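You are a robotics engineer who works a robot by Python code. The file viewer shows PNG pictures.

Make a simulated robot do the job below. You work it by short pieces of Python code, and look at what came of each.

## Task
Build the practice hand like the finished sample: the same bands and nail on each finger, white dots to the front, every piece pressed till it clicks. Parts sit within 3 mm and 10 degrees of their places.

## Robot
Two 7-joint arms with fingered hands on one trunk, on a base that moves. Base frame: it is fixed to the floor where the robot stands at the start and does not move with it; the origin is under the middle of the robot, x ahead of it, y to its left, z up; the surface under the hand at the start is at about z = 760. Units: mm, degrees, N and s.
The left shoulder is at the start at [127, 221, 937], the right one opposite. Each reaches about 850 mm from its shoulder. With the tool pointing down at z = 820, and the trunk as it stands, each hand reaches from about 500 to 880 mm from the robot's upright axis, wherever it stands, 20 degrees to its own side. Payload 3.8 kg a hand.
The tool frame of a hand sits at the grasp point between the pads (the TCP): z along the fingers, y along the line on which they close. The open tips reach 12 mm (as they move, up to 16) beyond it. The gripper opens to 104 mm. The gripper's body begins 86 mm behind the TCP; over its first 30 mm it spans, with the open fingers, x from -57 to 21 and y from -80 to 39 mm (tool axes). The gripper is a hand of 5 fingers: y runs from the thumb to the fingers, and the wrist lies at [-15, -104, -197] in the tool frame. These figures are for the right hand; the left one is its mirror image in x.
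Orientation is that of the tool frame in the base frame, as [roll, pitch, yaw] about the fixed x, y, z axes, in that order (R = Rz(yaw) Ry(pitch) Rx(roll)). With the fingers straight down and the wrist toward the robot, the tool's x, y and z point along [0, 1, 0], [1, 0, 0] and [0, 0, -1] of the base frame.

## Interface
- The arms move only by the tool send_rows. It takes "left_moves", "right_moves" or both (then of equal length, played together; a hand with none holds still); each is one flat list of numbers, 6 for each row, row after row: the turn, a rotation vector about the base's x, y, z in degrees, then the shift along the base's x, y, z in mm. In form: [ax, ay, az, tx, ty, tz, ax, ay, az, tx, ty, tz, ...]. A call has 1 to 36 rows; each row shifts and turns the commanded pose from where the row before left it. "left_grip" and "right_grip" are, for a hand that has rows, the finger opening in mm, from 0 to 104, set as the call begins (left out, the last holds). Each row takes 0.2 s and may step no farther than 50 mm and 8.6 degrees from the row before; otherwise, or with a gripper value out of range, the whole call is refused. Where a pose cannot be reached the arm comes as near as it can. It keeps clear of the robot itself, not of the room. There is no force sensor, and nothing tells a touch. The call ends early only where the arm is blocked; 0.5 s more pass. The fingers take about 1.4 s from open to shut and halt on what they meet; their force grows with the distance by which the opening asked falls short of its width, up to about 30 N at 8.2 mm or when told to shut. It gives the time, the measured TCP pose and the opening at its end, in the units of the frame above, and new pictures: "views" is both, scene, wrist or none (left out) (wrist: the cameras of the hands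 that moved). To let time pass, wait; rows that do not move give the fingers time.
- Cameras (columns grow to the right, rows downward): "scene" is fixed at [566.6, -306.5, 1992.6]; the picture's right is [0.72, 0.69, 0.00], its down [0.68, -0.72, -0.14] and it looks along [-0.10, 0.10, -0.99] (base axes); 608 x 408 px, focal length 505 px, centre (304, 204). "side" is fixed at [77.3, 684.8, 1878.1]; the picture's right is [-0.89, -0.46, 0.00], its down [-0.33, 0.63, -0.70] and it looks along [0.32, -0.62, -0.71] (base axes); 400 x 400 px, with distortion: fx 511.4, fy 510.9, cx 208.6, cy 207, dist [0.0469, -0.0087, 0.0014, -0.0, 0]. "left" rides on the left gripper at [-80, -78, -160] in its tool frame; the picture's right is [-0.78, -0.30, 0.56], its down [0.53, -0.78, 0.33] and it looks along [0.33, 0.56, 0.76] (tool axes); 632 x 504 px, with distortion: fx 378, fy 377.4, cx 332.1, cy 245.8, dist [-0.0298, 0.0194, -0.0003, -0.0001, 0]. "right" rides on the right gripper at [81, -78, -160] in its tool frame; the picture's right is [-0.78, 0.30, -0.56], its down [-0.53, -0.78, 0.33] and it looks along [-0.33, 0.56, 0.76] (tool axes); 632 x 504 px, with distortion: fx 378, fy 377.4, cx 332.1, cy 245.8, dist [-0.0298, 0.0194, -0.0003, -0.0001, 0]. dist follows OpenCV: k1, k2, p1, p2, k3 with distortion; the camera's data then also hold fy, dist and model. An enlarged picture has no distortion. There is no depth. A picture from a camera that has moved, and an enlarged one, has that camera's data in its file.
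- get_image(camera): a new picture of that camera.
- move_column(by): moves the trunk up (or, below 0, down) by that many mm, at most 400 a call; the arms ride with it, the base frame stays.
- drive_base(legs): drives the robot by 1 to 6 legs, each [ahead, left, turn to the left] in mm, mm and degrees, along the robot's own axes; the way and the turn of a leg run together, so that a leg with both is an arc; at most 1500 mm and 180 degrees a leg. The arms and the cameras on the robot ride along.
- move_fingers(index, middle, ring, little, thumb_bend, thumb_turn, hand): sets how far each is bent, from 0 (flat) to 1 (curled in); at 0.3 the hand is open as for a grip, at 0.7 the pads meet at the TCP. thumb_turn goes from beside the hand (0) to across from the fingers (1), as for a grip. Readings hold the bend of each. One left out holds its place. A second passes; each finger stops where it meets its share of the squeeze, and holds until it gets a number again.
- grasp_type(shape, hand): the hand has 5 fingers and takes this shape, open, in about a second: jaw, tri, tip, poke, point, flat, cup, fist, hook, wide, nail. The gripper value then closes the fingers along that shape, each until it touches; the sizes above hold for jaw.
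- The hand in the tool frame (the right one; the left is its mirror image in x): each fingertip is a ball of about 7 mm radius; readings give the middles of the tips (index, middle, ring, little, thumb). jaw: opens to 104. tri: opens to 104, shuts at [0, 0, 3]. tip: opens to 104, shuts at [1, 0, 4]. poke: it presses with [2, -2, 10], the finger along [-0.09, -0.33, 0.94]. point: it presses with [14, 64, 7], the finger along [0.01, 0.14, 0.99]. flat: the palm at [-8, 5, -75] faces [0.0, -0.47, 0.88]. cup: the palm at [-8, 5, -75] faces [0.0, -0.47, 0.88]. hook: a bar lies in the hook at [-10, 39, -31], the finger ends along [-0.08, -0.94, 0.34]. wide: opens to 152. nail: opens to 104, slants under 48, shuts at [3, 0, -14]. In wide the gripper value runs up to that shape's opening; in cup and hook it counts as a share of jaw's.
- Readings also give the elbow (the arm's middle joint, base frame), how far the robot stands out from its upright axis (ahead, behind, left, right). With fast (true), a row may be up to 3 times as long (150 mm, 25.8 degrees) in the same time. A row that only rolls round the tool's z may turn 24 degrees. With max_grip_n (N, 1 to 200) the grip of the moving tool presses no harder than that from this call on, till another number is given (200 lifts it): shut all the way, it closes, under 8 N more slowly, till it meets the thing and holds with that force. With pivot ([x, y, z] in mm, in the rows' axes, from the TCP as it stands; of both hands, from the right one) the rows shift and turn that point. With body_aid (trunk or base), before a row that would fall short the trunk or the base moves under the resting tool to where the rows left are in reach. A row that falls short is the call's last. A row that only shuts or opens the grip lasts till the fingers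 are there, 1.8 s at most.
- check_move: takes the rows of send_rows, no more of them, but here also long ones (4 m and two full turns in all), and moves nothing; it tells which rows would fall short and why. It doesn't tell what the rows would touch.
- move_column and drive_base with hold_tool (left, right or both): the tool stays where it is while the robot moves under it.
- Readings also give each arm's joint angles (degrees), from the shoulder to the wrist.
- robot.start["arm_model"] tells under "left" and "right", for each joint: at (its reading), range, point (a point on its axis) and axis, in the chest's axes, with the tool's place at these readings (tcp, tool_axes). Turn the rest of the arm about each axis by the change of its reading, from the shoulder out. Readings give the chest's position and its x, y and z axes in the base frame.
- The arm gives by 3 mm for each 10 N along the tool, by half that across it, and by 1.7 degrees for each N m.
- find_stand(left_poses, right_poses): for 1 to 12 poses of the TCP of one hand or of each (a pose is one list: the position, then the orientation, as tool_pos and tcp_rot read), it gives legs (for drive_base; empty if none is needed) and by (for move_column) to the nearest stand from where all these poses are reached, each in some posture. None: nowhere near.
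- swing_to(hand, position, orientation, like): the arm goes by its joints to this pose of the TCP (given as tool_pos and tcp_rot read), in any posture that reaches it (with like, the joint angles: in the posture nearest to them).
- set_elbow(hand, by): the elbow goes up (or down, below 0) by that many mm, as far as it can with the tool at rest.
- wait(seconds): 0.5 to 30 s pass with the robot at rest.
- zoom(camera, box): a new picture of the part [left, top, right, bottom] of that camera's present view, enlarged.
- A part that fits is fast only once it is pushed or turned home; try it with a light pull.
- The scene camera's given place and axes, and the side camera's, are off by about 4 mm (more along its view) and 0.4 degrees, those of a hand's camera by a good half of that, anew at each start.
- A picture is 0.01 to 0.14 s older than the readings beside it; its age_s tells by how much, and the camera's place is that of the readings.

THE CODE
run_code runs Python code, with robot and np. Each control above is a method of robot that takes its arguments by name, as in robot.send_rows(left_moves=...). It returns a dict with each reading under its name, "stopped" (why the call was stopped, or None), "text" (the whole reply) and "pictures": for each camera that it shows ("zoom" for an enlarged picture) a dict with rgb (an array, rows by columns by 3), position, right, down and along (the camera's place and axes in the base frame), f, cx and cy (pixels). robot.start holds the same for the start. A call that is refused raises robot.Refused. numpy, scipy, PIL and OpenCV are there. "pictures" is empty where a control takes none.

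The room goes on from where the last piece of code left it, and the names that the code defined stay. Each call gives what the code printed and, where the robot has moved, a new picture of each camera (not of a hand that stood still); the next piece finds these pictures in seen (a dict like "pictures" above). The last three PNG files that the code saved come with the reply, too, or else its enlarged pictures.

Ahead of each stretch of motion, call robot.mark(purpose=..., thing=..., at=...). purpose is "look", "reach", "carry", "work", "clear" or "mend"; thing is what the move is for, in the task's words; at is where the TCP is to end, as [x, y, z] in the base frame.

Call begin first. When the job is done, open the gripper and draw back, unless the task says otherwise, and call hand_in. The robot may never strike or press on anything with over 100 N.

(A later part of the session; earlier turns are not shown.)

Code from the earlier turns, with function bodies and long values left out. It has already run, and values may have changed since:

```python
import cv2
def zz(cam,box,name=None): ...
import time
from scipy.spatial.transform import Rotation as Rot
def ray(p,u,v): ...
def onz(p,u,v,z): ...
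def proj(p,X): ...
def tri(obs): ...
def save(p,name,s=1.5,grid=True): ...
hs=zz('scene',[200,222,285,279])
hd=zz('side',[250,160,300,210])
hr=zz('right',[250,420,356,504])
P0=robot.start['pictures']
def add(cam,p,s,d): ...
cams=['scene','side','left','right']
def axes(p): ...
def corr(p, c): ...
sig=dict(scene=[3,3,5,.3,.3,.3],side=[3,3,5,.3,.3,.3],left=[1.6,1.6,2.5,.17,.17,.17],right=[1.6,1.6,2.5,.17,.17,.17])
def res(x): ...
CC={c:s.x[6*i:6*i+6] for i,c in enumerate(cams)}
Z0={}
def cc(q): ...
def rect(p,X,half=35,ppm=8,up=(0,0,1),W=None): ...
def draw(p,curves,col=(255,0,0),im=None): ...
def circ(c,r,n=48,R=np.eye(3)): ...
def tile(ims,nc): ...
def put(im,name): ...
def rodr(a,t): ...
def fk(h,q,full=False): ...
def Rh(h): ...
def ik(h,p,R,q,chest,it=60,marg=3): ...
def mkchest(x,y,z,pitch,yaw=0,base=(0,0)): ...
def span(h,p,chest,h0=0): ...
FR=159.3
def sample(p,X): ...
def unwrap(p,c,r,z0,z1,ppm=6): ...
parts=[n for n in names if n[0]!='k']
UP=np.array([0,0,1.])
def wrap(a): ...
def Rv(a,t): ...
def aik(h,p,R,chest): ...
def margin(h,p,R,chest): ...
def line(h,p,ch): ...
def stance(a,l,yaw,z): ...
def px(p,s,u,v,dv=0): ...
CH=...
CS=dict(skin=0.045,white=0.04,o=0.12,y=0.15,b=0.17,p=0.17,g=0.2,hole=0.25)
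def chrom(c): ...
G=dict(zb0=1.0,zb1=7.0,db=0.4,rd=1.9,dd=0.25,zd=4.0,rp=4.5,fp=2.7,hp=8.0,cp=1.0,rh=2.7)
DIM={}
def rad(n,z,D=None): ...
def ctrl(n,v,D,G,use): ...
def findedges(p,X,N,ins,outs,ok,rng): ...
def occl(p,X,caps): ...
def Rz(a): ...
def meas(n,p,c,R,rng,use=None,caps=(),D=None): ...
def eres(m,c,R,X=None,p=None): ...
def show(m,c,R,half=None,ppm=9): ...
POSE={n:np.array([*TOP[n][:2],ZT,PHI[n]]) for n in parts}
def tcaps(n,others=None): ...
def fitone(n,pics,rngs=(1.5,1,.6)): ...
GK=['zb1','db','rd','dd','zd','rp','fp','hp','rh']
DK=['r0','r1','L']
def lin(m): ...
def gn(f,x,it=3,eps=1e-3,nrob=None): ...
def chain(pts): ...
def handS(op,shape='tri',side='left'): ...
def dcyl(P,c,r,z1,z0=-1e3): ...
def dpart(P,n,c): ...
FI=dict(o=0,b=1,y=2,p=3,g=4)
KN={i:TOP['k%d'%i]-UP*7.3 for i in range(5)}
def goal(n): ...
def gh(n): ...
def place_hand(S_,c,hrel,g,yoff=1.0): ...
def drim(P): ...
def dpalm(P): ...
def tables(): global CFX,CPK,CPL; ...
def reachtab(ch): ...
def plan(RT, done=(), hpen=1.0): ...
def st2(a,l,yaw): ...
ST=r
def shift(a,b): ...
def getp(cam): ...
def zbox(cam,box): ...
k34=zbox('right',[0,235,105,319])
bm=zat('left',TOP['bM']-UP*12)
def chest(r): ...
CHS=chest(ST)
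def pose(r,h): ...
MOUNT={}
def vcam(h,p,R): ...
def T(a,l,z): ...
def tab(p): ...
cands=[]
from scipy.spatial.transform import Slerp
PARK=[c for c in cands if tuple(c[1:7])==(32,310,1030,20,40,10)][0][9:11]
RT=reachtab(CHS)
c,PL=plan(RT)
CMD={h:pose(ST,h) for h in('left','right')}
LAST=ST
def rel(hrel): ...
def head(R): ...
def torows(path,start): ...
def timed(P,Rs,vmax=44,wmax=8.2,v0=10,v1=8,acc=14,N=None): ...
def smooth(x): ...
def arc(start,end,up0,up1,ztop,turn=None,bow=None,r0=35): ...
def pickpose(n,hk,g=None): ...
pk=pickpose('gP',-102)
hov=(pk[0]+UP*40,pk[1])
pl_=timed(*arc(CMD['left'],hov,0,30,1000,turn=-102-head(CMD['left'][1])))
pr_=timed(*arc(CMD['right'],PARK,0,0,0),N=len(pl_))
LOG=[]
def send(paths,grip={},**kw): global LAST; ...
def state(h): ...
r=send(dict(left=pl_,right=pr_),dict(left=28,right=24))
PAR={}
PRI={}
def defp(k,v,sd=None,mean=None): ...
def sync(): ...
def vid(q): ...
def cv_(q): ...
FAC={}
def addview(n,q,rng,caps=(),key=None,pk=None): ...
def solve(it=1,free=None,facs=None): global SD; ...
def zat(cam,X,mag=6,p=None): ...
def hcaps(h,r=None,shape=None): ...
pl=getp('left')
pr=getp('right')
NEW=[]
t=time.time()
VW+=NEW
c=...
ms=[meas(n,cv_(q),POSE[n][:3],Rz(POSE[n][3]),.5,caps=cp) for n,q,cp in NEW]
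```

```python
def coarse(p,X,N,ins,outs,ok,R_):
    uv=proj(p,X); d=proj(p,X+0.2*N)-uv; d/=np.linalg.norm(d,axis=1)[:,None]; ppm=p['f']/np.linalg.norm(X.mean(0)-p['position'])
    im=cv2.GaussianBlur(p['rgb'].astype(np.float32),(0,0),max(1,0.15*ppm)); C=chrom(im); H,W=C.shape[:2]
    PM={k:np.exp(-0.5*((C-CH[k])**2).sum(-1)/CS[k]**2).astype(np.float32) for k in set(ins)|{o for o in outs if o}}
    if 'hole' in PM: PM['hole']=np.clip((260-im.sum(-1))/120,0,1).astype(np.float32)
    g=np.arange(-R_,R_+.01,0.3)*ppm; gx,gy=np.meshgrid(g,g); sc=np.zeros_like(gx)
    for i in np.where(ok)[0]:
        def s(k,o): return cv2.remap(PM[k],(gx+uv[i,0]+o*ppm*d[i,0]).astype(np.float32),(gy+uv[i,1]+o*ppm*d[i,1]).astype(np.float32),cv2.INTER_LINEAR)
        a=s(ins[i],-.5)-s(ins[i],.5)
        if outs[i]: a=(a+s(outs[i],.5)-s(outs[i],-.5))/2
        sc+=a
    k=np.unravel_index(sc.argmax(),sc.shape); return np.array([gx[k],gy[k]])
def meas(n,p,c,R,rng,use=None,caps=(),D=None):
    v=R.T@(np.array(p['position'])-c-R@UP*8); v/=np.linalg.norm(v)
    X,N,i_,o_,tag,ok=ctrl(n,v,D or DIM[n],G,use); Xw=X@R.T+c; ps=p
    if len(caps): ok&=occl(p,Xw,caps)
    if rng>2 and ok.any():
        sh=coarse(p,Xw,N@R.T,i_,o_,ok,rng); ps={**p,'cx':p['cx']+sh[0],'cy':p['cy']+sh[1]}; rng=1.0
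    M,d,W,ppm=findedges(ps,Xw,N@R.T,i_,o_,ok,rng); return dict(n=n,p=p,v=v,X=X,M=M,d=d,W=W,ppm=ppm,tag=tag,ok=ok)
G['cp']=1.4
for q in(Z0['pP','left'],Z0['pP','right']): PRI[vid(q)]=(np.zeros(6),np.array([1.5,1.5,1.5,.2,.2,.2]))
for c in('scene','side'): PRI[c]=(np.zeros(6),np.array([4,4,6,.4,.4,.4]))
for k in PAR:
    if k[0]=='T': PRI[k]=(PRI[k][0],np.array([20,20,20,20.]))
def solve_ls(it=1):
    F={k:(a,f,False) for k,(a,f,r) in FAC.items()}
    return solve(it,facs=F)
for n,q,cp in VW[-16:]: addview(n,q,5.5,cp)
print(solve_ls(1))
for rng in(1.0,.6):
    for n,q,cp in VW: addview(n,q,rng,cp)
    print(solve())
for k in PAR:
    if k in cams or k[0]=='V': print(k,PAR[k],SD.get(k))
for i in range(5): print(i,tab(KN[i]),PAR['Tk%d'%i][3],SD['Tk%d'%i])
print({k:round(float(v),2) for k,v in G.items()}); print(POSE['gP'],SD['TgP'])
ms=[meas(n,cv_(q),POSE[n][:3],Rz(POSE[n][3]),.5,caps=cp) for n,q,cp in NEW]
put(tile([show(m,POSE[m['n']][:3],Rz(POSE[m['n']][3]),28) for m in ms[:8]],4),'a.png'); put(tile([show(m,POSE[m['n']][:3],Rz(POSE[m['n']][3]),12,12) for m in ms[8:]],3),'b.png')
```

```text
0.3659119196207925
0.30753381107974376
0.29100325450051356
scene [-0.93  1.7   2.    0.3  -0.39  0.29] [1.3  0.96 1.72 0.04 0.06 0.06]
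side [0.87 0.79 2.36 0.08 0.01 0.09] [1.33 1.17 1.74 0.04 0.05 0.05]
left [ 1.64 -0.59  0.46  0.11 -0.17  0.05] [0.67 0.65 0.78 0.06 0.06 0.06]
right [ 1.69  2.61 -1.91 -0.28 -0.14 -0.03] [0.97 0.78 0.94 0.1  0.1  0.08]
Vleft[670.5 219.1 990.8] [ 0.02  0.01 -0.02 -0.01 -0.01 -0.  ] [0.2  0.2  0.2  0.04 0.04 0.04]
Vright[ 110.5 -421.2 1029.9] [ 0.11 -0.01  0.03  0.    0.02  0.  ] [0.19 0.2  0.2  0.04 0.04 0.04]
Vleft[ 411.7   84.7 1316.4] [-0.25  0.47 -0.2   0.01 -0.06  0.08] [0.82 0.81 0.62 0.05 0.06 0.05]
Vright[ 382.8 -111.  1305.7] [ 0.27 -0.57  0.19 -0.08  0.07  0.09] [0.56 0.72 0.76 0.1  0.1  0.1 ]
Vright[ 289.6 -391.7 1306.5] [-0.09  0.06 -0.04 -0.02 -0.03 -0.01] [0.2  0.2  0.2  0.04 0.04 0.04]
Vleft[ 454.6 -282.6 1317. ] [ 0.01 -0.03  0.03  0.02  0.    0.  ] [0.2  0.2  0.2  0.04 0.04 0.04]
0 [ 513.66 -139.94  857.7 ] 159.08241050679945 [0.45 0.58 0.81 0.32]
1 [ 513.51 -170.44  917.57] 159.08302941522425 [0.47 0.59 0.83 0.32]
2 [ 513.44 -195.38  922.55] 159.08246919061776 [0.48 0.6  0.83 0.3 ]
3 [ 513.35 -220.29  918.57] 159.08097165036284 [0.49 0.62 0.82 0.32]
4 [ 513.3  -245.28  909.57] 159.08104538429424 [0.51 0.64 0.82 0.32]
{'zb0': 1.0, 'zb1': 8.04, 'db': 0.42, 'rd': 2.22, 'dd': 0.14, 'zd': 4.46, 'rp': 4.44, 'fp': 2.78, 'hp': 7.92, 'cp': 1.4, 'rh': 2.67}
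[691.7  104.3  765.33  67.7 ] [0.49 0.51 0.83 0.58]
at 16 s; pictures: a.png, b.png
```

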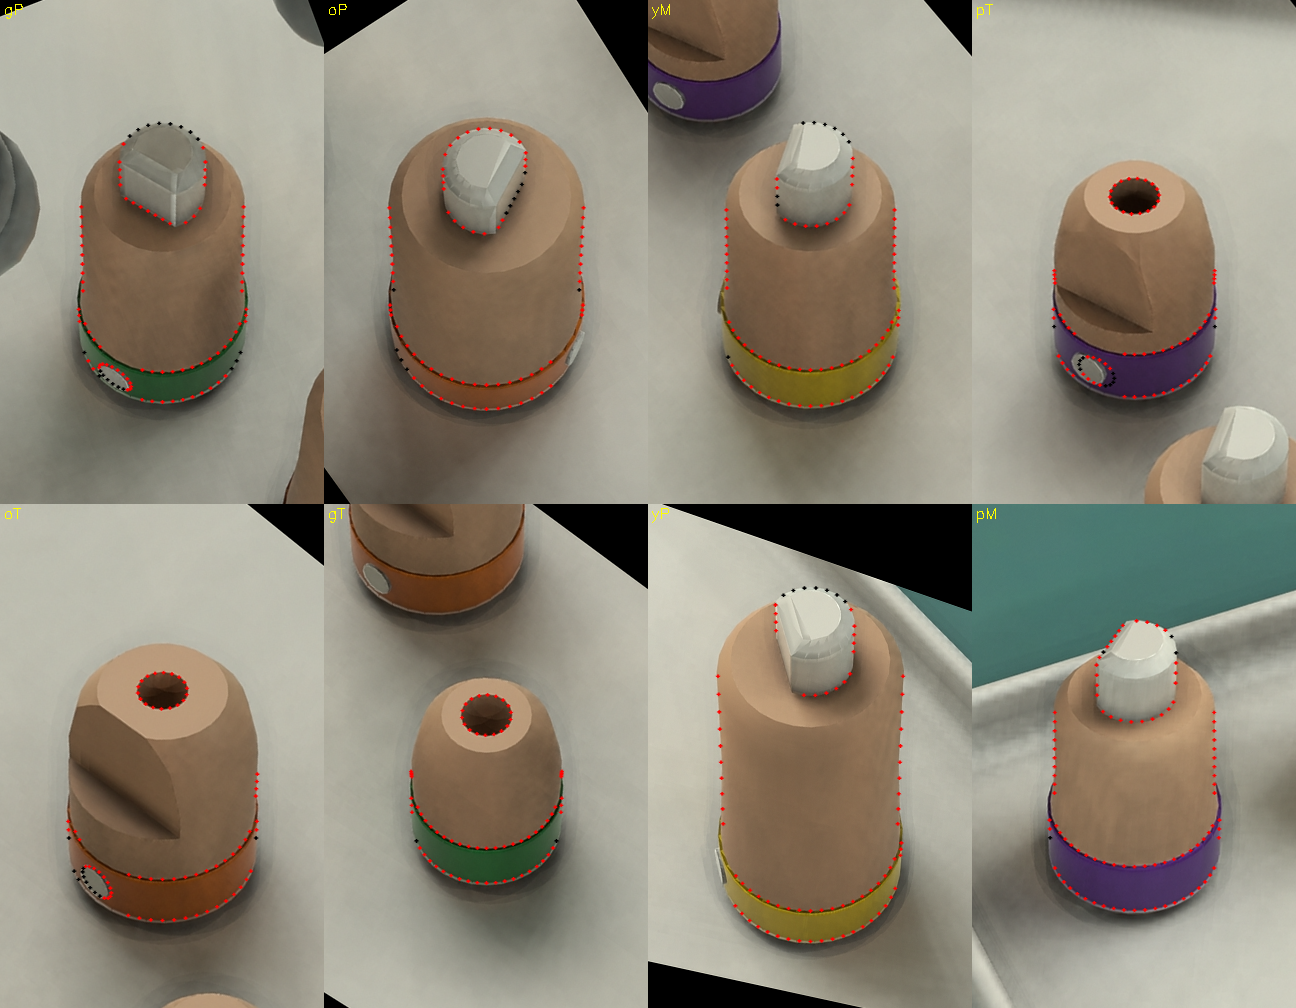

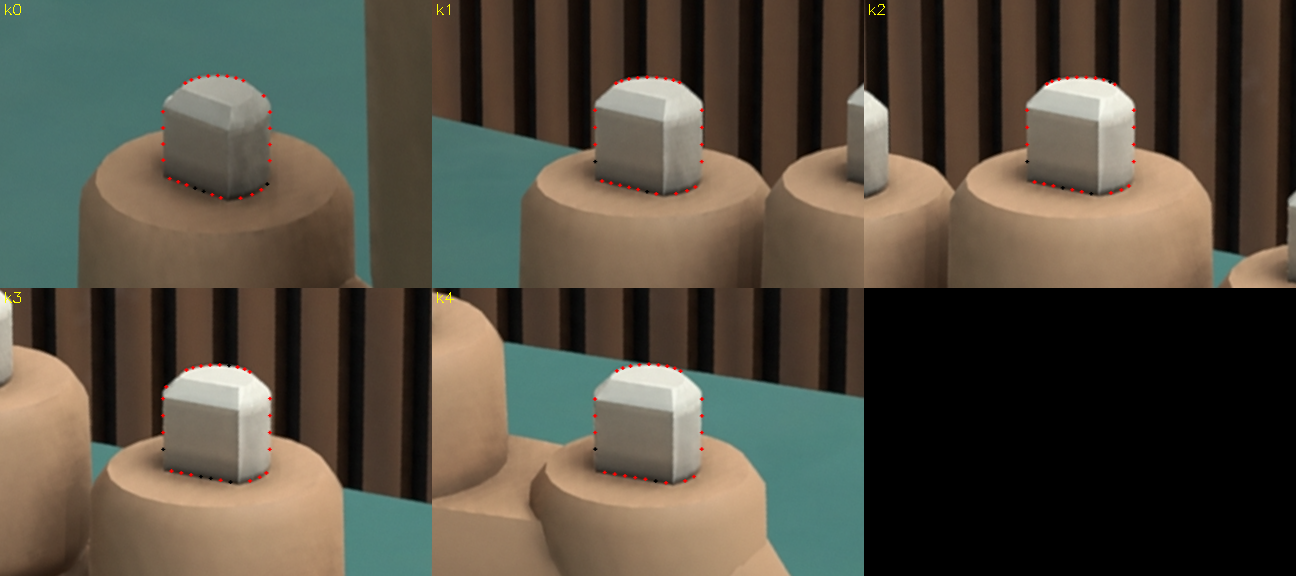

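```python
def dotyaw(n,p,c,R=np.eye(3),caps=()):
    """direction of the white dot on the band as seen in picture p, or None"""
    rb=DIM[n]['r0']+G['db']+.1; v=R.T@(p['position']-c); az=np.degrees(np.arctan2(v[1],v[0])); best=(0,None)
    ring=np.radians(np.arange(0,360,45.))
    for a in np.arange(az-72,az+72,1.):
        e=Rz(a); Xi=np.c_[np.full(8,rb),1.4*np.cos(ring),G['zd']+1.4*np.sin(ring)]@e.T@R.T+c
        Xo=np.array([Rz(a+s*np.degrees(3.4/rb))@[rb,0,z] for s in(-1,1) for z in(3,4.5,6)])@R.T+c
        if len(caps) and not occl(p,Xi,caps).all(): continue
        w=lambda X,k: np.exp(-0.5*((chrom(sample(p,X))-CH[k])**2).sum(-1)/CS[k]**2).mean()
        s=w(Xi,'white')*(1-w(Xo,'white'))*w(Xo,n[0])
        if s>best[0]: best=(s,a)
    return best
for n,q,cp in NEW[:8]: print(n,POSE[n][3].round(1),dotyaw(n,cv_(q),POSE[n][:3]))
PAR['TpT'][3]=dotyaw('pT',cv_(NEW[3][1]),POSE['pT'][:3])[1]; PRI['TpT'][0][3]=PAR['TpT'][3]
for n,q,cp in VW:
    if n=='pT': addview(n,q,.7,cp)
solve(); print(POSE['pT'])
q=zbox('left',[250,215,420,400]); p=cv_(q); P_,R_=pose(LAST,'left'); im=q['rgb'].copy()
def ball(im,p,c,r,col=(255,0,0)):
    d=c-p['position']; d/=np.linalg.norm(d); u=np.cross(d,[0,0,1]); u/=np.linalg.norm(u); return draw(p,[circ(c,r,R=np.c_[u,np.cross(d,u),d])],col,im)
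for t_ in LAST['left_fingertips']: im=ball(im,p,R_@t_+P_,7)
for s_ in handS(28)[::4]: im=ball(im,p,R_@s_[:3]+P_,s_[3],(255,255,0))
save({'rgb':im},'a.png',1.8)
print(robot.wait.__doc__)
```

```text
gP 67.7 (np.float64(0.5619507784683297), np.float64(66.04597573781481))
oP 149.6 (np.float64(0.17993830071765174), np.float64(156.86478276049252))
yM 330.9 (np.float64(0.05605975030641933), np.float64(2.346527741507529))
pT 51.3 (np.float64(0.5900591557985919), np.float64(46.206762235892896))
oT 15.1 (np.float64(0.38535967719872555), np.float64(15.647572389727408))
gT 253.0 (np.float64(0.12050862066064419), np.float64(126.70551623230173))
yP 316.3 (np.float64(0.1798767216904101), np.float64(-40.45834656340959))
pM 18.8 (np.float64(0.09806457993302507), np.float64(63.16115938006527))
[629.89  31.56 765.32  45.56]
None
at 16 s; pictures: a.png
```

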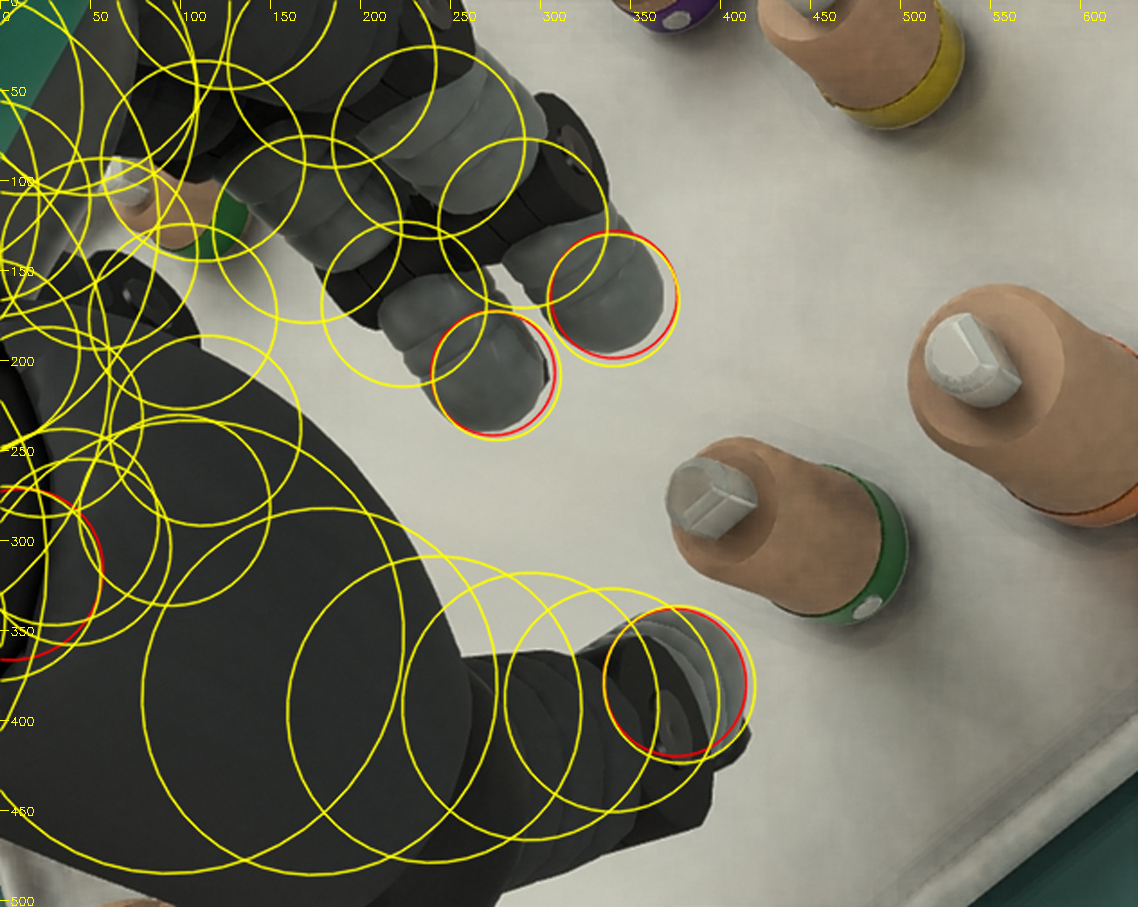

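```python
def handS(op,shape='tri',side='left'):
    y=op/2+7; S_=[]
    for x in ((-8.5,8.8) if shape=='tri' else (0,)):
        S_+=chain([(x,y,3.7,7.2),(x,y+7,-9,9),(x,y+13,-28,9.5),(x-2*(x<=0),38,-65,10)])
    if shape!='tri': S_+=chain([(10,38,-65,10),(10,34,-23,10),(9,8,-25,9.5),(9,-4,-46,7.5)])
    S_+=chain([(0,-y,2.6,7.4),(0,-y-8,-12,10),(0,-y-11,-44,12),(-3,-27,-78,19)])
    S_+=chain([(28,38,-65,10),(27,34,-25,10),(26,8,-27,9.5),(25.6,-6.4,-55,7.5)])+chain([(46,34,-72,10),(42,30,-32,10),(39,6,-36,9.5),(36,-8,-61,7.5)])
    for x in(-8,10,28,44): S_+=chain([(x,28,-75,15),(x,-40,-112,16)])
    S_=np.array(S_)
    if side=='right': S_[:,0]*=-1
    return S_
def place_hand(S_,c,hrel,g,yoff=1.25):
    R=rel(hrel); p=np.array(c[:3])+UP*(g+3.3)-R@[0.1,yoff,0]
    return np.c_[S_[:,:3]@R.T+p,S_[:,3]],p,R
def now(h):
    q=getp(h); R=axes(q)@MOUNT[h][1].T; return np.array(q['position'])-R@MOUNT[h][0],R
for h in('left','right'):
    p,R=pose(LAST,h); q=getp(h); print(h,R.T@(q['position']-p),np.degrees(Rot.from_matrix(R.T@axes(q)@MOUNT[h][1].T).as_rotvec()),tab(now(h)[0]-CMD[h][0]))
def lineto(start,end,**kw):
    t=np.linspace(0,1,60); return timed(start[0]+t[:,None]*(end[0]-start[0]),Slerp([0,1],Rot.from_matrix([start[1],end[1]]))(t).as_matrix(),**kw)
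def comp(h,want):
    """command that brings the measured pose to want, given the present following error"""
    p,R=pose(LAST,h); return want[0]+CMD[h][0]-p, want[1]@R.T@CMD[h][1]
def descend(h,want,first=0.35,**kw):
    """sideways correction in the first part of the way, then straight"""
    e=comp(h,want); s=CMD[h]; t=np.linspace(0,1,80); u=smooth(t/first)
    P=np.c_[s[0][:2]+u[:,None]*(e[0]-s[0])[:2],s[0][2]+t*(e[0]-s[0])[2]]
    return timed(P,Slerp([0,1],Rot.from_matrix([s[1],e[1]]))(u).as_matrix(),**kw)
want=pickpose('gP',-102); print(tab(want[0]))
robot.mark(purpose='reach',thing='green base piece',at=[float(x) for x in want[0]])
r=send(dict(left=descend('left',want,v0=8,v1=5,acc=6))); print(tab(pose(r,'left')[0]-want[0]))
q=zat('left',POSE['gP'][:3]+UP*20,mag=4); m=meas('gP',cv_(q),POSE['gP'][:3],Rz(POSE['gP'][3]),.6,caps=hcaps('left')); put(show(m,POSE['gP'][:3],Rz(POSE['gP'][3]),32,12),'a.png'); put(q['rgb'],'b.png')
```

```text
left [ -78.63  -78.67 -160.51] [-0.04 -0.01  0.07] [1.44 1.09 0.76]
right [  81.36  -77.81 -158.76] [-0.11 -0.14  0.04] [-0.88  0.95 -0.12]
[610.34 343.31 790.33]
left t 16.8 tab [609.32 342.06 790.2 ] head -102.0 err [-1.51  0.6  -0.32] rot [-0.17  0.14  0.  ] open 27.8 q [  90.   85. -138.   72.  155.  -57. -127.] chest z 1248.0
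[-1.02 -1.25 -0.13]
at 17 s; pictures: scene, left, side, a.png, b.png
```

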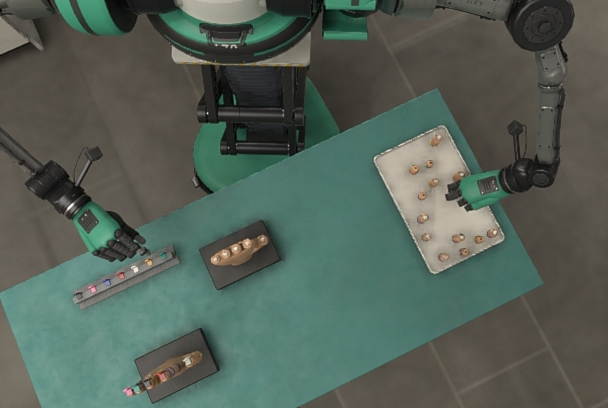

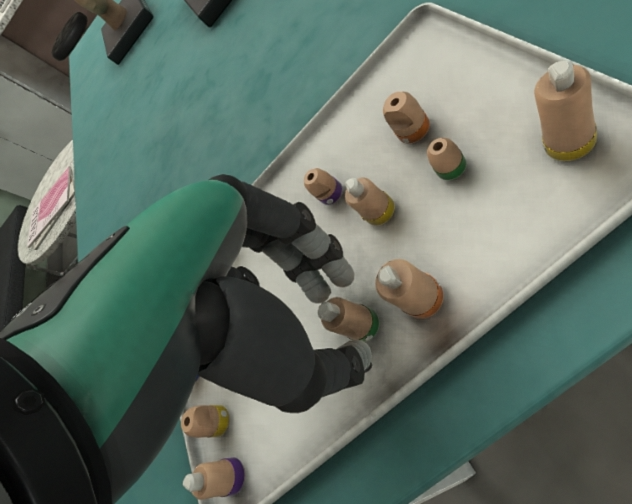

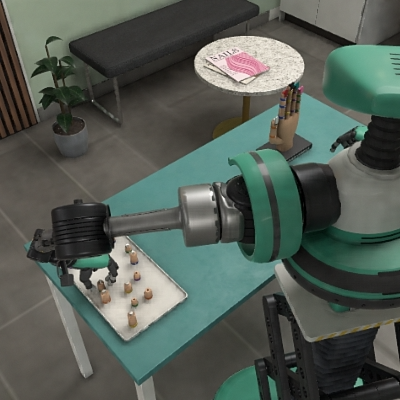

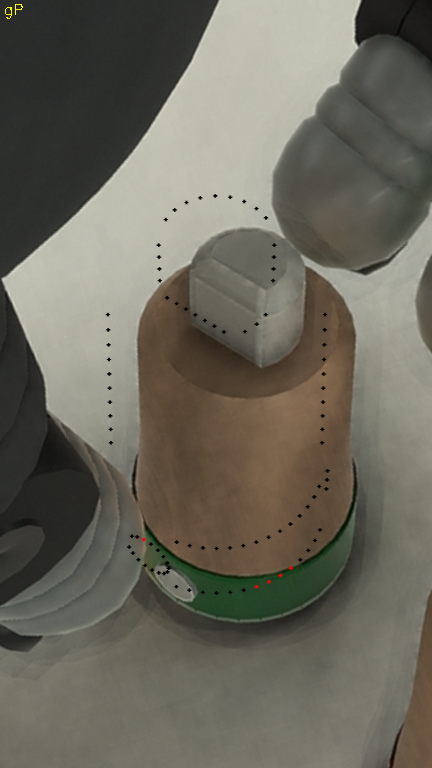

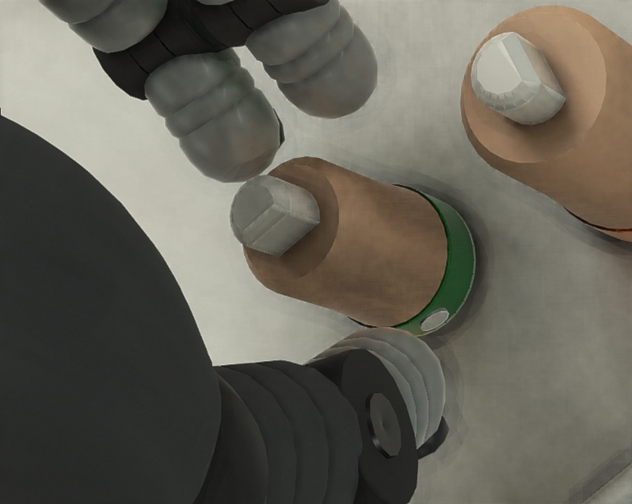

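```python
r0=robot.get_image(camera='left'); print(r0.keys(), r0['text'])
for k in range(3): q=getp('left'); print(q['position'],q['along'],q['right'],q['age_s'])
print(seen['left']['position'],seen['left']['along'])
p,R=pose(LAST,'left'); print(p,R.T@(q['position']-p),np.degrees(Rot.from_matrix(R.T@axes(q)@MOUNT['left'][1].T).as_rotvec()))
r1_=robot.check_move(left_moves=[0,0,0,0,0,0]); print(r1_['text'])
r2_=robot.wait(seconds=0.5); print(r2_['text'])
q=getp('left'); p,R=pose(r2_,'left'); print(q['position'],R.T@(q['position']-p),np.degrees(Rot.from_matrix(R.T@axes(q)@MOUNT['left'][1].T).as_rotvec()),tab(p-CMD['left'][0]))
```

```text
dict_keys(['stopped', 'text', 'taken', 'pictures']) taken
[665.1 213.5 949.4] [-0.02 -0.65 -0.76] [-0.49  0.67 -0.55] 0.024
[665.1 213.5 949.4] [-0.02 -0.65 -0.76] [-0.49  0.67 -0.55] 0.024
[665.1 213.5 949.4] [-0.02 -0.65 -0.76] [-0.49  0.67 -0.55] 0.024
[665.1 213.5 949.4] [-0.02 -0.65 -0.76]
[690.9 104.6 790.2] [ -81.1   -77.7  -158.92] [ 0.06  0.04 -0.01]
every row is in reach
left fingertips at the last pose, as now bent (base frame): [[672.0, 92.0, 787.0], [687.0, 82.0, 787.0], [716.0, 97.0, 846.0], [726.0, 91.0, 852.0], [703.0, 123.0, 788.0]]
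clock: 17.3
left_tool_pos: [690.7, 104.9, 790.3]
left_tcp_rot: [-180.0, 0.1, -32.7]
left_opening: 27.8
left_shape: tri
left_bend: [0.59, 0.59, 0.95, 0.96, 0.6, 1.0]
left_fingertips: [[-8.5, 20.9, 3.9], [8.8, 20.7, 3.6], [25.6, -6.4, -55.6], [37.6, -8.1, -61.3], [-0.3, -21.1, 2.6]]
left_joint angles: [90.2, 85.6, -137.6, 72.3, 154.9, -57.4, -126.6]
left_elbow: [541.4, 259.3, 1222.6]
right_tool_pos: [270.5, -492.1, 945.8]
right_tcp_rot: [140.0, -10.3, 89.2]
right_opening: 25.2
right_shape: tip
right_bend: [0.6, 0.93, 0.95, 0.96, 0.61, 1.0]
right_fingertips: [[-0.2, 18.7, 3.8], [-9.0, -3.6, -47.3], [-24.2, -6.9, -55.1], [-36.1, -8.3, -62.5], [-0.4, -20.3, 2.5]]
right_joint angles: [-65.7, 108.4, 24.6, 111.4, 61.9, 32.3, 22.2]
right_elbow: [-161.0, -461.2, 1258.8]
trunk travel left (down, up): [-321.0, 135.0]
robot x, y, heading: [116.6, -32.6, -48.1]
stands out: [484.0, 358.0, 685.0, 569.0]
chest position: [107.2, -21.7, 1247.5]
chest axes: [[0.6678, -0.7425, -0.0516], [0.7435, 0.6687, 0.0], [0.0345, -0.0383, 0.9987]]
[664.8 213.7 949.5] [ -80.85  -77.56 -159.06] [ 0.03 -0.03 -0.03] [-1.8   0.81 -0.22]
at 17 s; pictures: scene, side
```

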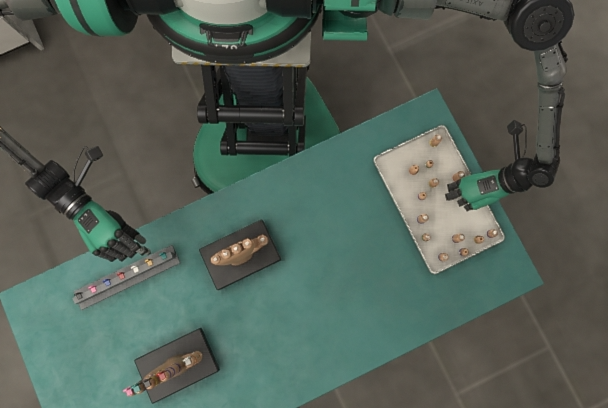

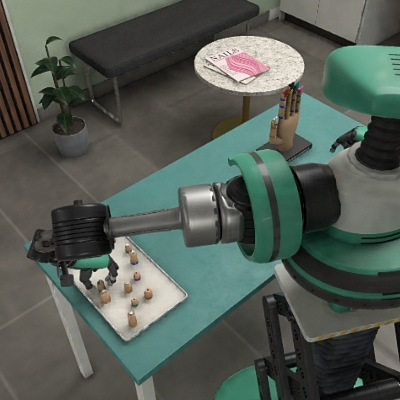

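```python
MOUNT['left']=(np.array([-80.9,-77.7,-159.1]),MOUNT['left'][1])
pl=getp('left'); NEW=[]
for n in('gP','oP','yM','pT','oT','gT','yP','pM','yT'): NEW.append((n,zat('left',POSE[n][:3]+UP*DIM[n]['L']*.55,p=pl,mag=5),tcaps(n)+hcaps('left')))
v=vid(NEW[0][1]); PRI[v]=(np.zeros(6),np.array([3,3,3,.5,.5,.5]))
for n,q,cp in NEW: addview(n,q,6,cp)
F={k:(a,f,False) for k,(a,f,r) in FAC.items() if v in a}; print(solve(2,free={v},facs=F),PAR[v])
for rng in(1,.6):
    for n,q,cp in NEW: addview(n,q,rng,cp)
    print(solve(1,free={v}),PAR[v],SD[v])
A=axes(NEW[0][1]); print('world shift',A@PAR[v][:3],'rot',A@PAR[v][3:])
print(NEW[0][1]['position'],[ (n,q['position']) for n,q,cp in VW[-13:-5]])
ms=[meas(n,cv_(q),POSE[n][:3],Rz(POSE[n][3]),.5,caps=cp) for n,q,cp in NEW]
put(tile([show(m,POSE[m['n']][:3],Rz(POSE[m['n']][3]),28,7) for m in ms],5),'a.png')
```

```text
0.47282524638367024 [-2.09  1.38 -0.92 -0.03  0.03  0.09]
0.4724518440181422 [-2.06  1.34 -0.9  -0.04  0.03  0.09] [0.09 0.06 0.02 0.02 0.02 0.01]
0.45569484172168884 [-2.07  1.33 -0.9  -0.04  0.03  0.09] [0.09 0.06 0.02 0.02 0.02 0.01]
world shift [ 2.2  -0.31  1.39] rot [ 0.04 -0.08 -0.06]
[664.8 213.7 949.5] [('gP', array([670.5, 219.1, 990.8])), ('oP', array([670.5, 219.1, 990.8])), ('yM', array([670.5, 219.1, 990.8])), ('pT', array([670.5, 219.1, 990.8])), ('oT', array([670.5, 219.1, 990.8])), ('gT', array([670.5, 219.1, 990.8])), ('yP', array([670.5, 219.1, 990.8])), ('pM', array([670.5, 219.1, 990.8]))]
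at 17 s; pictures: a.png
```

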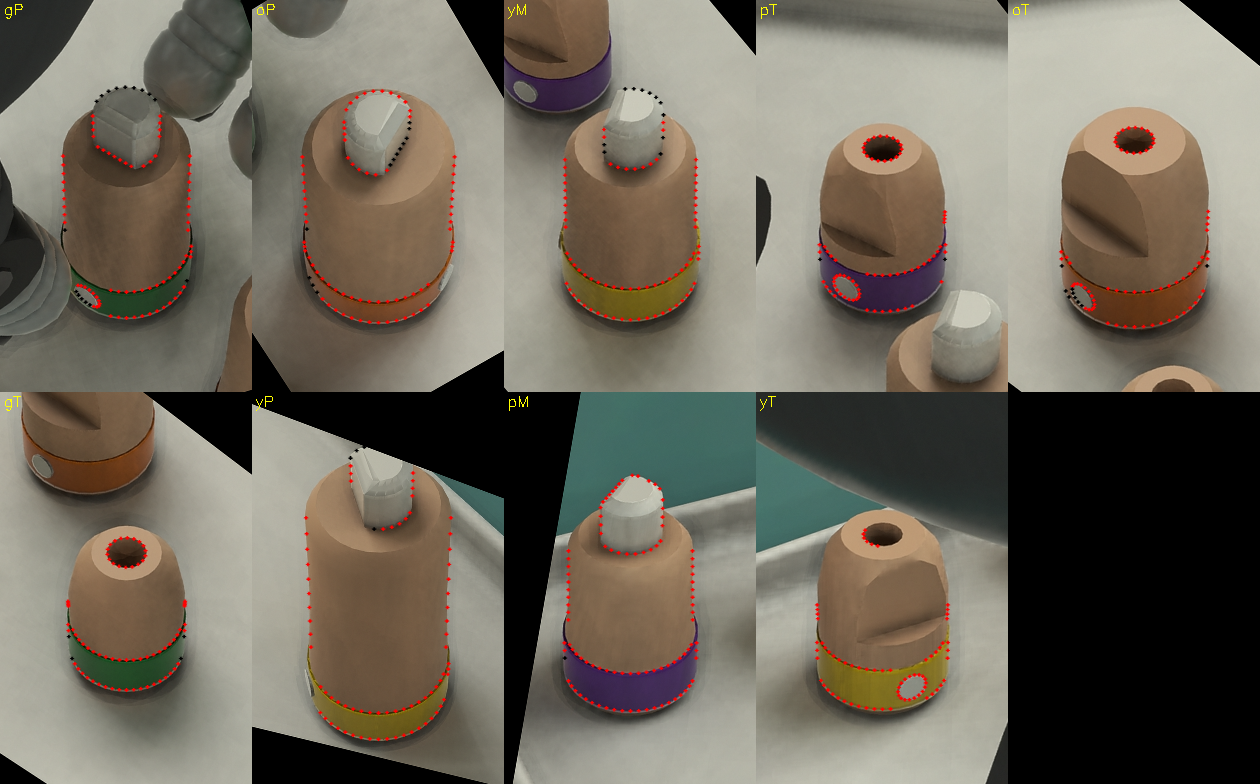

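```python
def vid(q):
    if q['cam'] in('scene','side'): return None
    k='V'+q['cam']+str(np.round(q['position'],1)); defp(k,np.zeros(6),[1,1,1,.1,.1,.1]); return k
for k in PRI:
    if k[0]=='V': PRI[k]=(np.zeros(6),np.array([1,1,1,.1,.1,.1]))
VW+=NEW
def truepose(h,q):
    c=corr(q,PAR[vid(q)]); R=axes(c)@MOUNT[h][1].T; return c['position']-R@MOUNT[h][0],R
# fingertip balls in the left camera: edge fit gives the mount's sideways error
def tipfit(h,q,tips,arcs):
    R=axes(q)@MOUNT[h][1].T; p=np.array(q['position'])-R@MOUNT[h][0]; return [R@np.array(t)+p for t in tips]
print(solve(2))
for k in PAR:
    if k in cams or k[0]=='V': print(k,PAR[k],SD.get(k))
q=NEW[0][1]; p,R=truepose('left',q); print('axis in tool',R.T@(POSE['gP'][:3]+UP*22-p), 'true-cmd',tab(p-CMD['left'][0]))
q=zbox('left',[280,245,400,385]); pc=cv_(q); im=q['rgb'].copy()
for t_ in LAST['left_fingertips']: im=ball(im,pc,R@t_+p,7)
save({'rgb':im},'a.png',1.8)
```

```text
0.30373138302210334
scene [-0.36  1.36  1.8   0.29 -0.39  0.21] [1.39 1.09 1.97 0.04 0.06 0.08]
side [ 1.59  0.93  2.01  0.09 -0.04  0.03] [1.42 1.21 2.1  0.04 0.06 0.06]
left [ 0.87 -0.14 -0.34  0.06 -0.19  0.04] [0.82 0.72 1.04 0.07 0.06 0.08]
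right [ 1.34  1.61 -1.78 -0.25 -0.12 -0.03] [1.01 0.89 1.12 0.09 0.08 0.08]
Vleft[670.5 219.1 990.8] [ 1.13 -0.6   0.01 -0.   -0.03 -0.06] [0.65 0.66 0.6  0.06 0.06 0.06]
Vright[ 110.5 -421.2 1029.9] [ 0.44  0.2   0.05 -0.   -0.02 -0.02] [0.67 0.81 0.79 0.09 0.08 0.08]
Vleft[ 411.7   84.7 1316.4] [-0.01  0.08  0.35  0.02 -0.06  0.02] [0.81 0.8  0.73 0.06 0.06 0.06]
Vright[ 382.8 -111.  1305.7] [ 0.72 -0.04 -0.25 -0.06  0.02  0.03] [0.69 0.69 0.75 0.08 0.08 0.08]
Vright[ 289.6 -391.7 1306.5] [-0.64  0.47 -0.08 -0.03 -0.04 -0.02] [0.82 0.81 0.84 0.09 0.09 0.09]
Vleft[ 454.6 -282.6 1317. ] [ 0.2  -0.27  0.45  0.03  0.02  0.01] [0.84 0.89 0.93 0.08 0.08 0.09]
Vleft[665.1 213.5 949.4] [0. 0. 0. 0. 0. 0.] None
Vleft[664.8 213.7 949.5] [-0.97  0.74 -0.86 -0.03  0.01  0.04] [0.65 0.67 0.6  0.06 0.06 0.05]
axis in tool [-0.22  0.31  3.27] true-cmd [-0.72  1.44  0.58]
at 17 s; pictures: a.png
```

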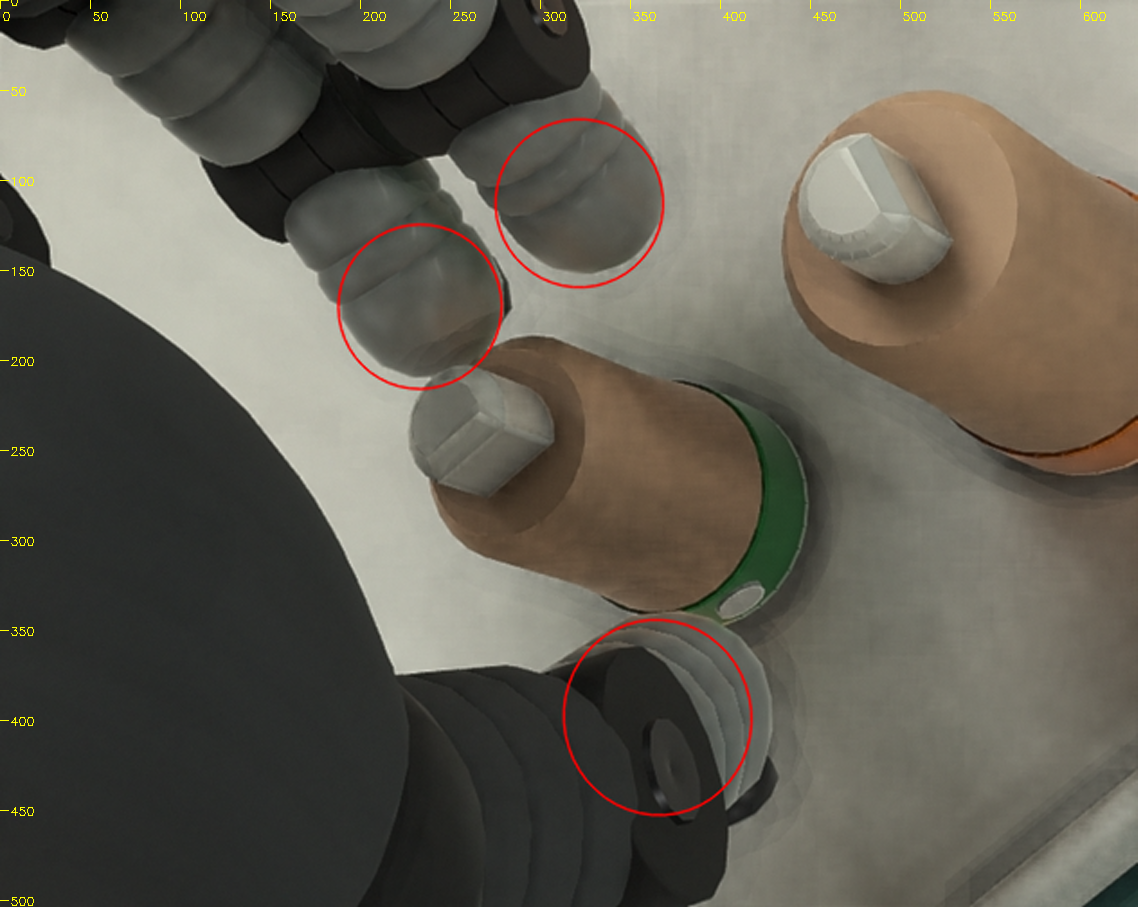

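```python
def hold(h,n=1): return [CMD[h]]*n
t0=LAST['clock']
r=send(dict(left=hold('left')),dict(left=0),max_grip_n=7.5); print(r['left_fingertips'],r['left_bend'])
q=zbox('left',[280,245,400,385]); save(q,'a.png',1.6)
def fit6(n,pics,c,R,rngs=(4,1,.6),sd=(2,2,2,3,3,15),capsl=None):
    """free pose of a part from pictures (already corrected); prior sd about the start, in the part's axes"""
    c0,R0_=np.array(c,float),R; x=np.zeros(6)
    def P(x): return c0+R0_@x[:3],R0_@Rot.from_rotvec(np.radians([x[3],x[4],0])).as_matrix()@Rz(x[5])
    for rng in rngs:
        ms=[meas(n,p,*P(x),rng,caps=capsl or ()) for p in pics]
        def f(x): return np.r_[np.concatenate([eres(m,*P(x)) for m in ms])*(0.25 if rng>2 else 0.6),x/np.array(sd)]
        x,r,s=gn(f,x,2,nrob=6)
    return *P(x),x,s,ms
qq=zat('left',POSE['gP'][:3]+UP*20,mag=5); o=zat('left',POSE['oP'][:3]+UP*20,mag=5)
for rng in(4,.8): addview('oP',o,rng,tcaps('oP')); solve(1,free={vid(o)},facs={0:(*FAC['ToP','left',vid(o)][:2],False)})
c,R,x,s,ms=fit6('gP',[cv_(qq)],POSE['gP'][:3],Rz(POSE['gP'][3]),sd=(2,2,.2,3,3,10),capsl=hcaps('left')); print(x,s); put(show(ms[0],c,R,30,12),'b.png')
```

```text
left t 18.4 tab [608.94 342.24 790.4 ] head -101.9 err [-1.89  0.77 -0.12] rot [-0.1   0.02  0.1 ] open 8.6 q [  90.   86. -138.   72.  155.  -57. -126.] chest z 1247.5
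[[-8.7, 11.3, 4.9], [9.1, 12.4, 3.3], [24.6, -7.4, -56.3], [36.3, -7.5, -61.3], [0.5, -15.6, 2.9]] [0.66, 0.66, 0.95, 0.96, 0.66, 1.0]
[ 0.07 -0.17 -0.01 -0.52 -0.04 -1.85] [0.11 0.08 0.2  0.17 0.19 0.62]
at 18 s; pictures: scene, left, side, a.png, b.png
```

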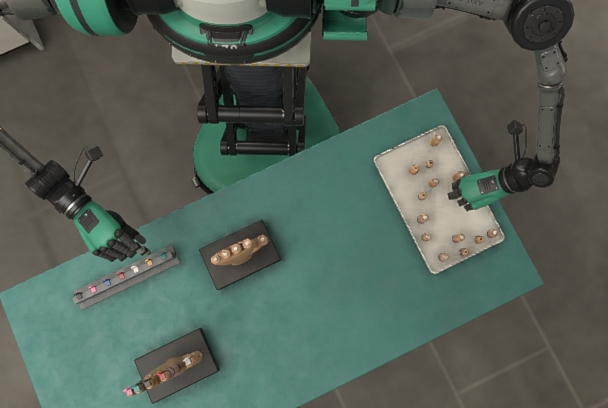

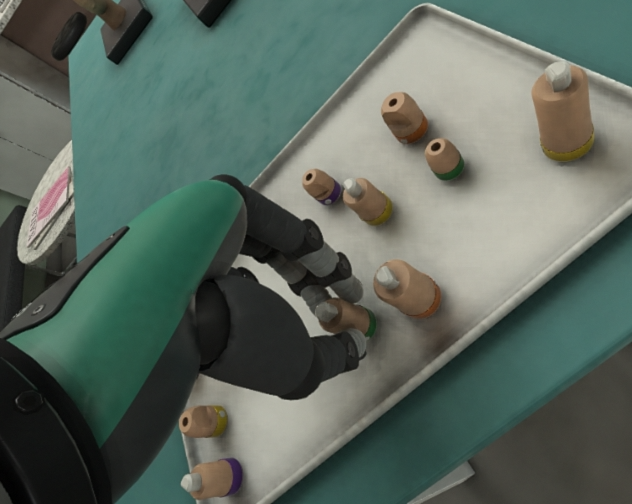

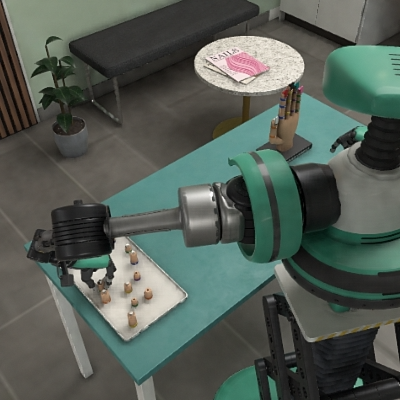

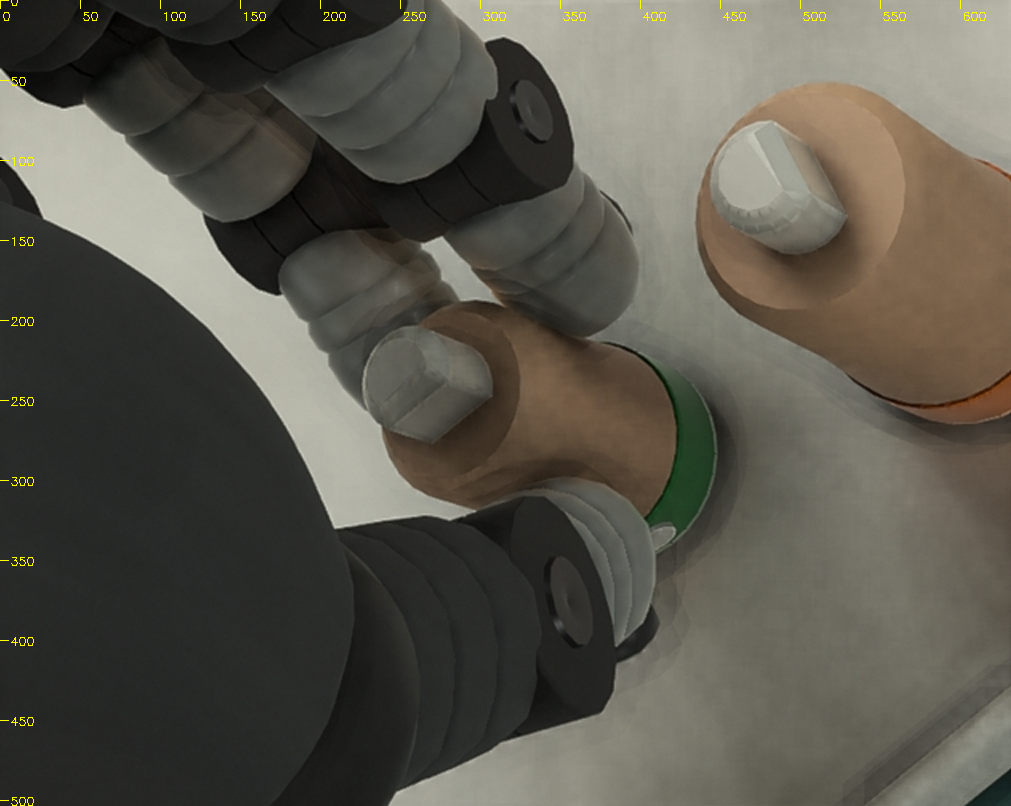

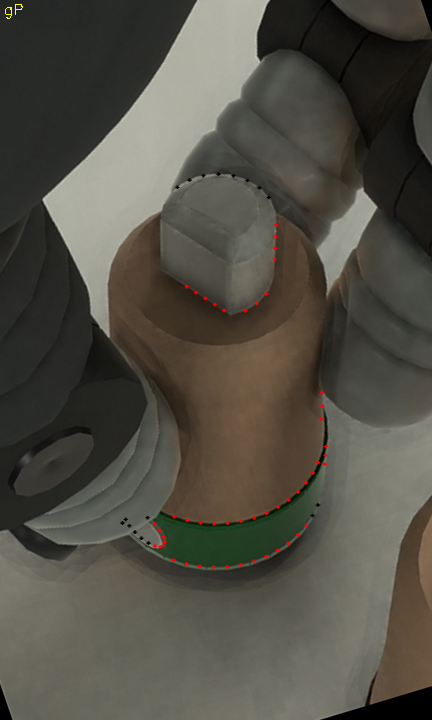

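```python
def hcaps(h,r=None,tp=None):
    r=r or LAST; p,R=tp or pose(r,h); f=np.array(r[h+'_fingertips']); yf=f[:2,1].mean() if r[h+'_shape']=='tri' else f[0,1]; yt=-f[4,1]
    a=handS(2*yf-14,r[h+'_shape'],h); b=handS(2*yt-14,r[h+'_shape'],h); S_=np.r_[a[a[:,1]>-1],b[b[:,1]<=-1]]
    return [(R@s[:3]+p,s[3]-0.3) for s in S_]
def toolfor(cg,Rg,inh): Rt=Rg@inh[1].T; return cg-Rt@inh[0],Rt
FR=float(PAR['Tk2'][3]); 
def goal(n):
    z=0
    for k in 'PMT':
        if n[0]+k==n: return KN[FI[n[0]]]+UP*z
        if n[0]+k in DIM: z+=DIM[n[0]+k]['L']
FR=159.3; YAW=float(PAR['Tk2'][3])
pt,Rt=truepose('left',qq); yaw=np.degrees(np.arctan2(R[1,0],R[0,0])); INH=(Rt.T@(c-pt),Rt.T@Rz(yaw)); print(INH[0],YAW)
hv=toolfor(goal('gP')+UP*14,Rz(YAW),INH); turn=head(hv[1])-head(CMD['left'][1]); print(tab(hv[0]),head(hv[1]),turn)
def chk(paths):
    t=robot.check_move(**{h+'_moves':torows(p,CMD[h]) for h,p in paths.items()})['text']; ok=t.startswith('every row')
    if not ok: print(t)
    return ok
path=timed(*arc(CMD['left'],hv,45,20,hv[0][2]+50,turn=turn),v0=5); print(len(path),[tab(p[0]).round() for p in path][::2])
assert chk(dict(left=path))
robot.mark(purpose='carry',thing='green base piece',at=[float(x) for x in hv[0]-UP*14])
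r=send(dict(left=path),max_grip_n=25); print(r['left_fingertips'])
```

```text
[-0.12 -0.04 24.7 ] 159.1497619120307
[ 513.92 -244.49  948.82] -8.598682125206693 93.40131787479332
20 [array([611., 341., 802.]), array([610., 337., 863.]), array([601., 280., 922.]), array([588., 203., 954.]), array([575., 122., 972.]), array([561.,  40., 984.]), array([547., -43., 989.]), array([ 534., -126.,  989.]), array([ 520., -206.,  983.]), array([ 514., -244.,  961.])]
left t 22.9 tab [ 513.23 -242.44  948.2 ] head -8.6 err [-0.69  2.06 -0.62] rot [ 0.01  0.06 -0.  ] open 0.0 q [ 82.  13. -95.  98.  43. -94. 106.] chest z 1249.0
[[-9.9, 4.7, 3.6], [9.4, -1.6, 2.1], [24.5, -5.6, -65.4], [37.3, -5.3, -70.3], [-1.1, 1.7, 0.0]]
at 23 s; pictures: scene, left, side
```

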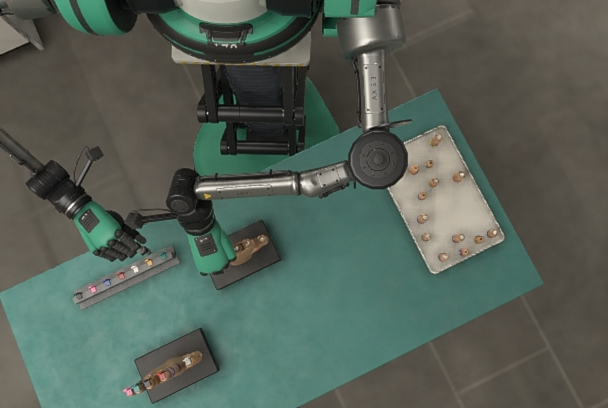

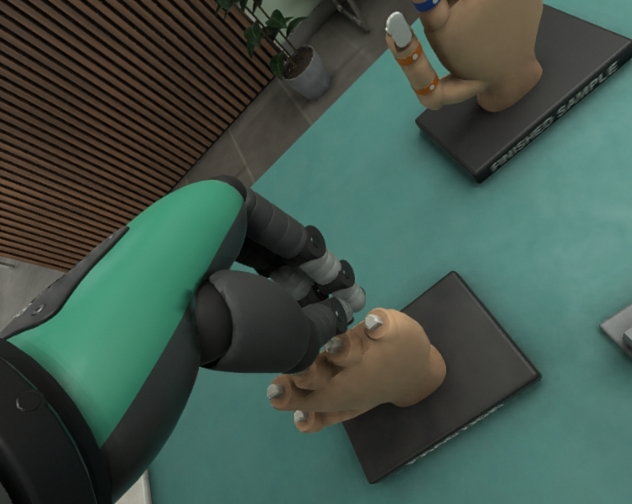

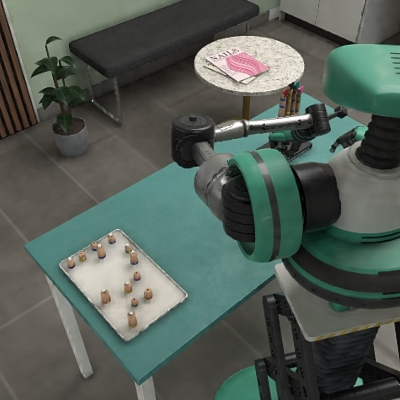

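```python
print(r['text'])
save(zbox('scene',[360,115,520,285]),'a.png',2)
save(zbox('side',[20,200,220,400]),'b.png',2.5)
save(getp('right'),'c.png',1.5)
```

```text
clock: 22.9
left_tool_pos: [394.4, -408.2, 948.2]
left_tcp_rot: [-179.7, 0.2, 60.7]
left_opening: 0.0
left_shape: tri
left_bend: [0.7, 0.72, 1.0, 1.0, 0.73, 1.0]
left_fingertips: [[-9.9, 4.7, 3.6], [9.4, -1.6, 2.1], [24.5, -5.6, -65.4], [37.3, -5.3, -70.3], [-1.1, 1.7, 0.0]]
left_joint angles: [81.6, 12.9, -95.4, 97.7, 42.6, -93.5, 105.7]
left_elbow: [514.2, -90.6, 1187.7]
right_tool_pos: [271.1, -491.3, 945.6]
right_tcp_rot: [140.0, -10.3, 89.2]
right_opening: 25.2
right_shape: tip
right_bend: [0.6, 0.93, 0.95, 0.96, 0.61, 1.0]
right_fingertips: [[-0.2, 18.7, 3.8], [-9.0, -3.6, -47.3], [-24.2, -6.9, -55.1], [-36.1, -8.3, -62.5], [-0.4, -20.3, 2.5]]
right_joint angles: [-66.5, 109.0, 24.6, 111.1, 62.7, 32.9, 21.5]
right_elbow: [-158.1, -460.5, 1262.2]
left joints allow a turn about the tool's z of: [200.0, -100.0]
trunk travel left (down, up): [-321.0, 135.0]
robot x, y, heading: [120.7, -28.6, -47.7]
stands out: [506.0, 358.0, 361.0, 568.0]
chest position: [107.1, -20.8, 1249.0]
chest axes: [[0.6679, -0.7426, -0.05], [0.7435, 0.6687, 0.0], [0.0334, -0.0372, 0.9988]]
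at 23 s; pictures: a.png, b.png, c.png
```

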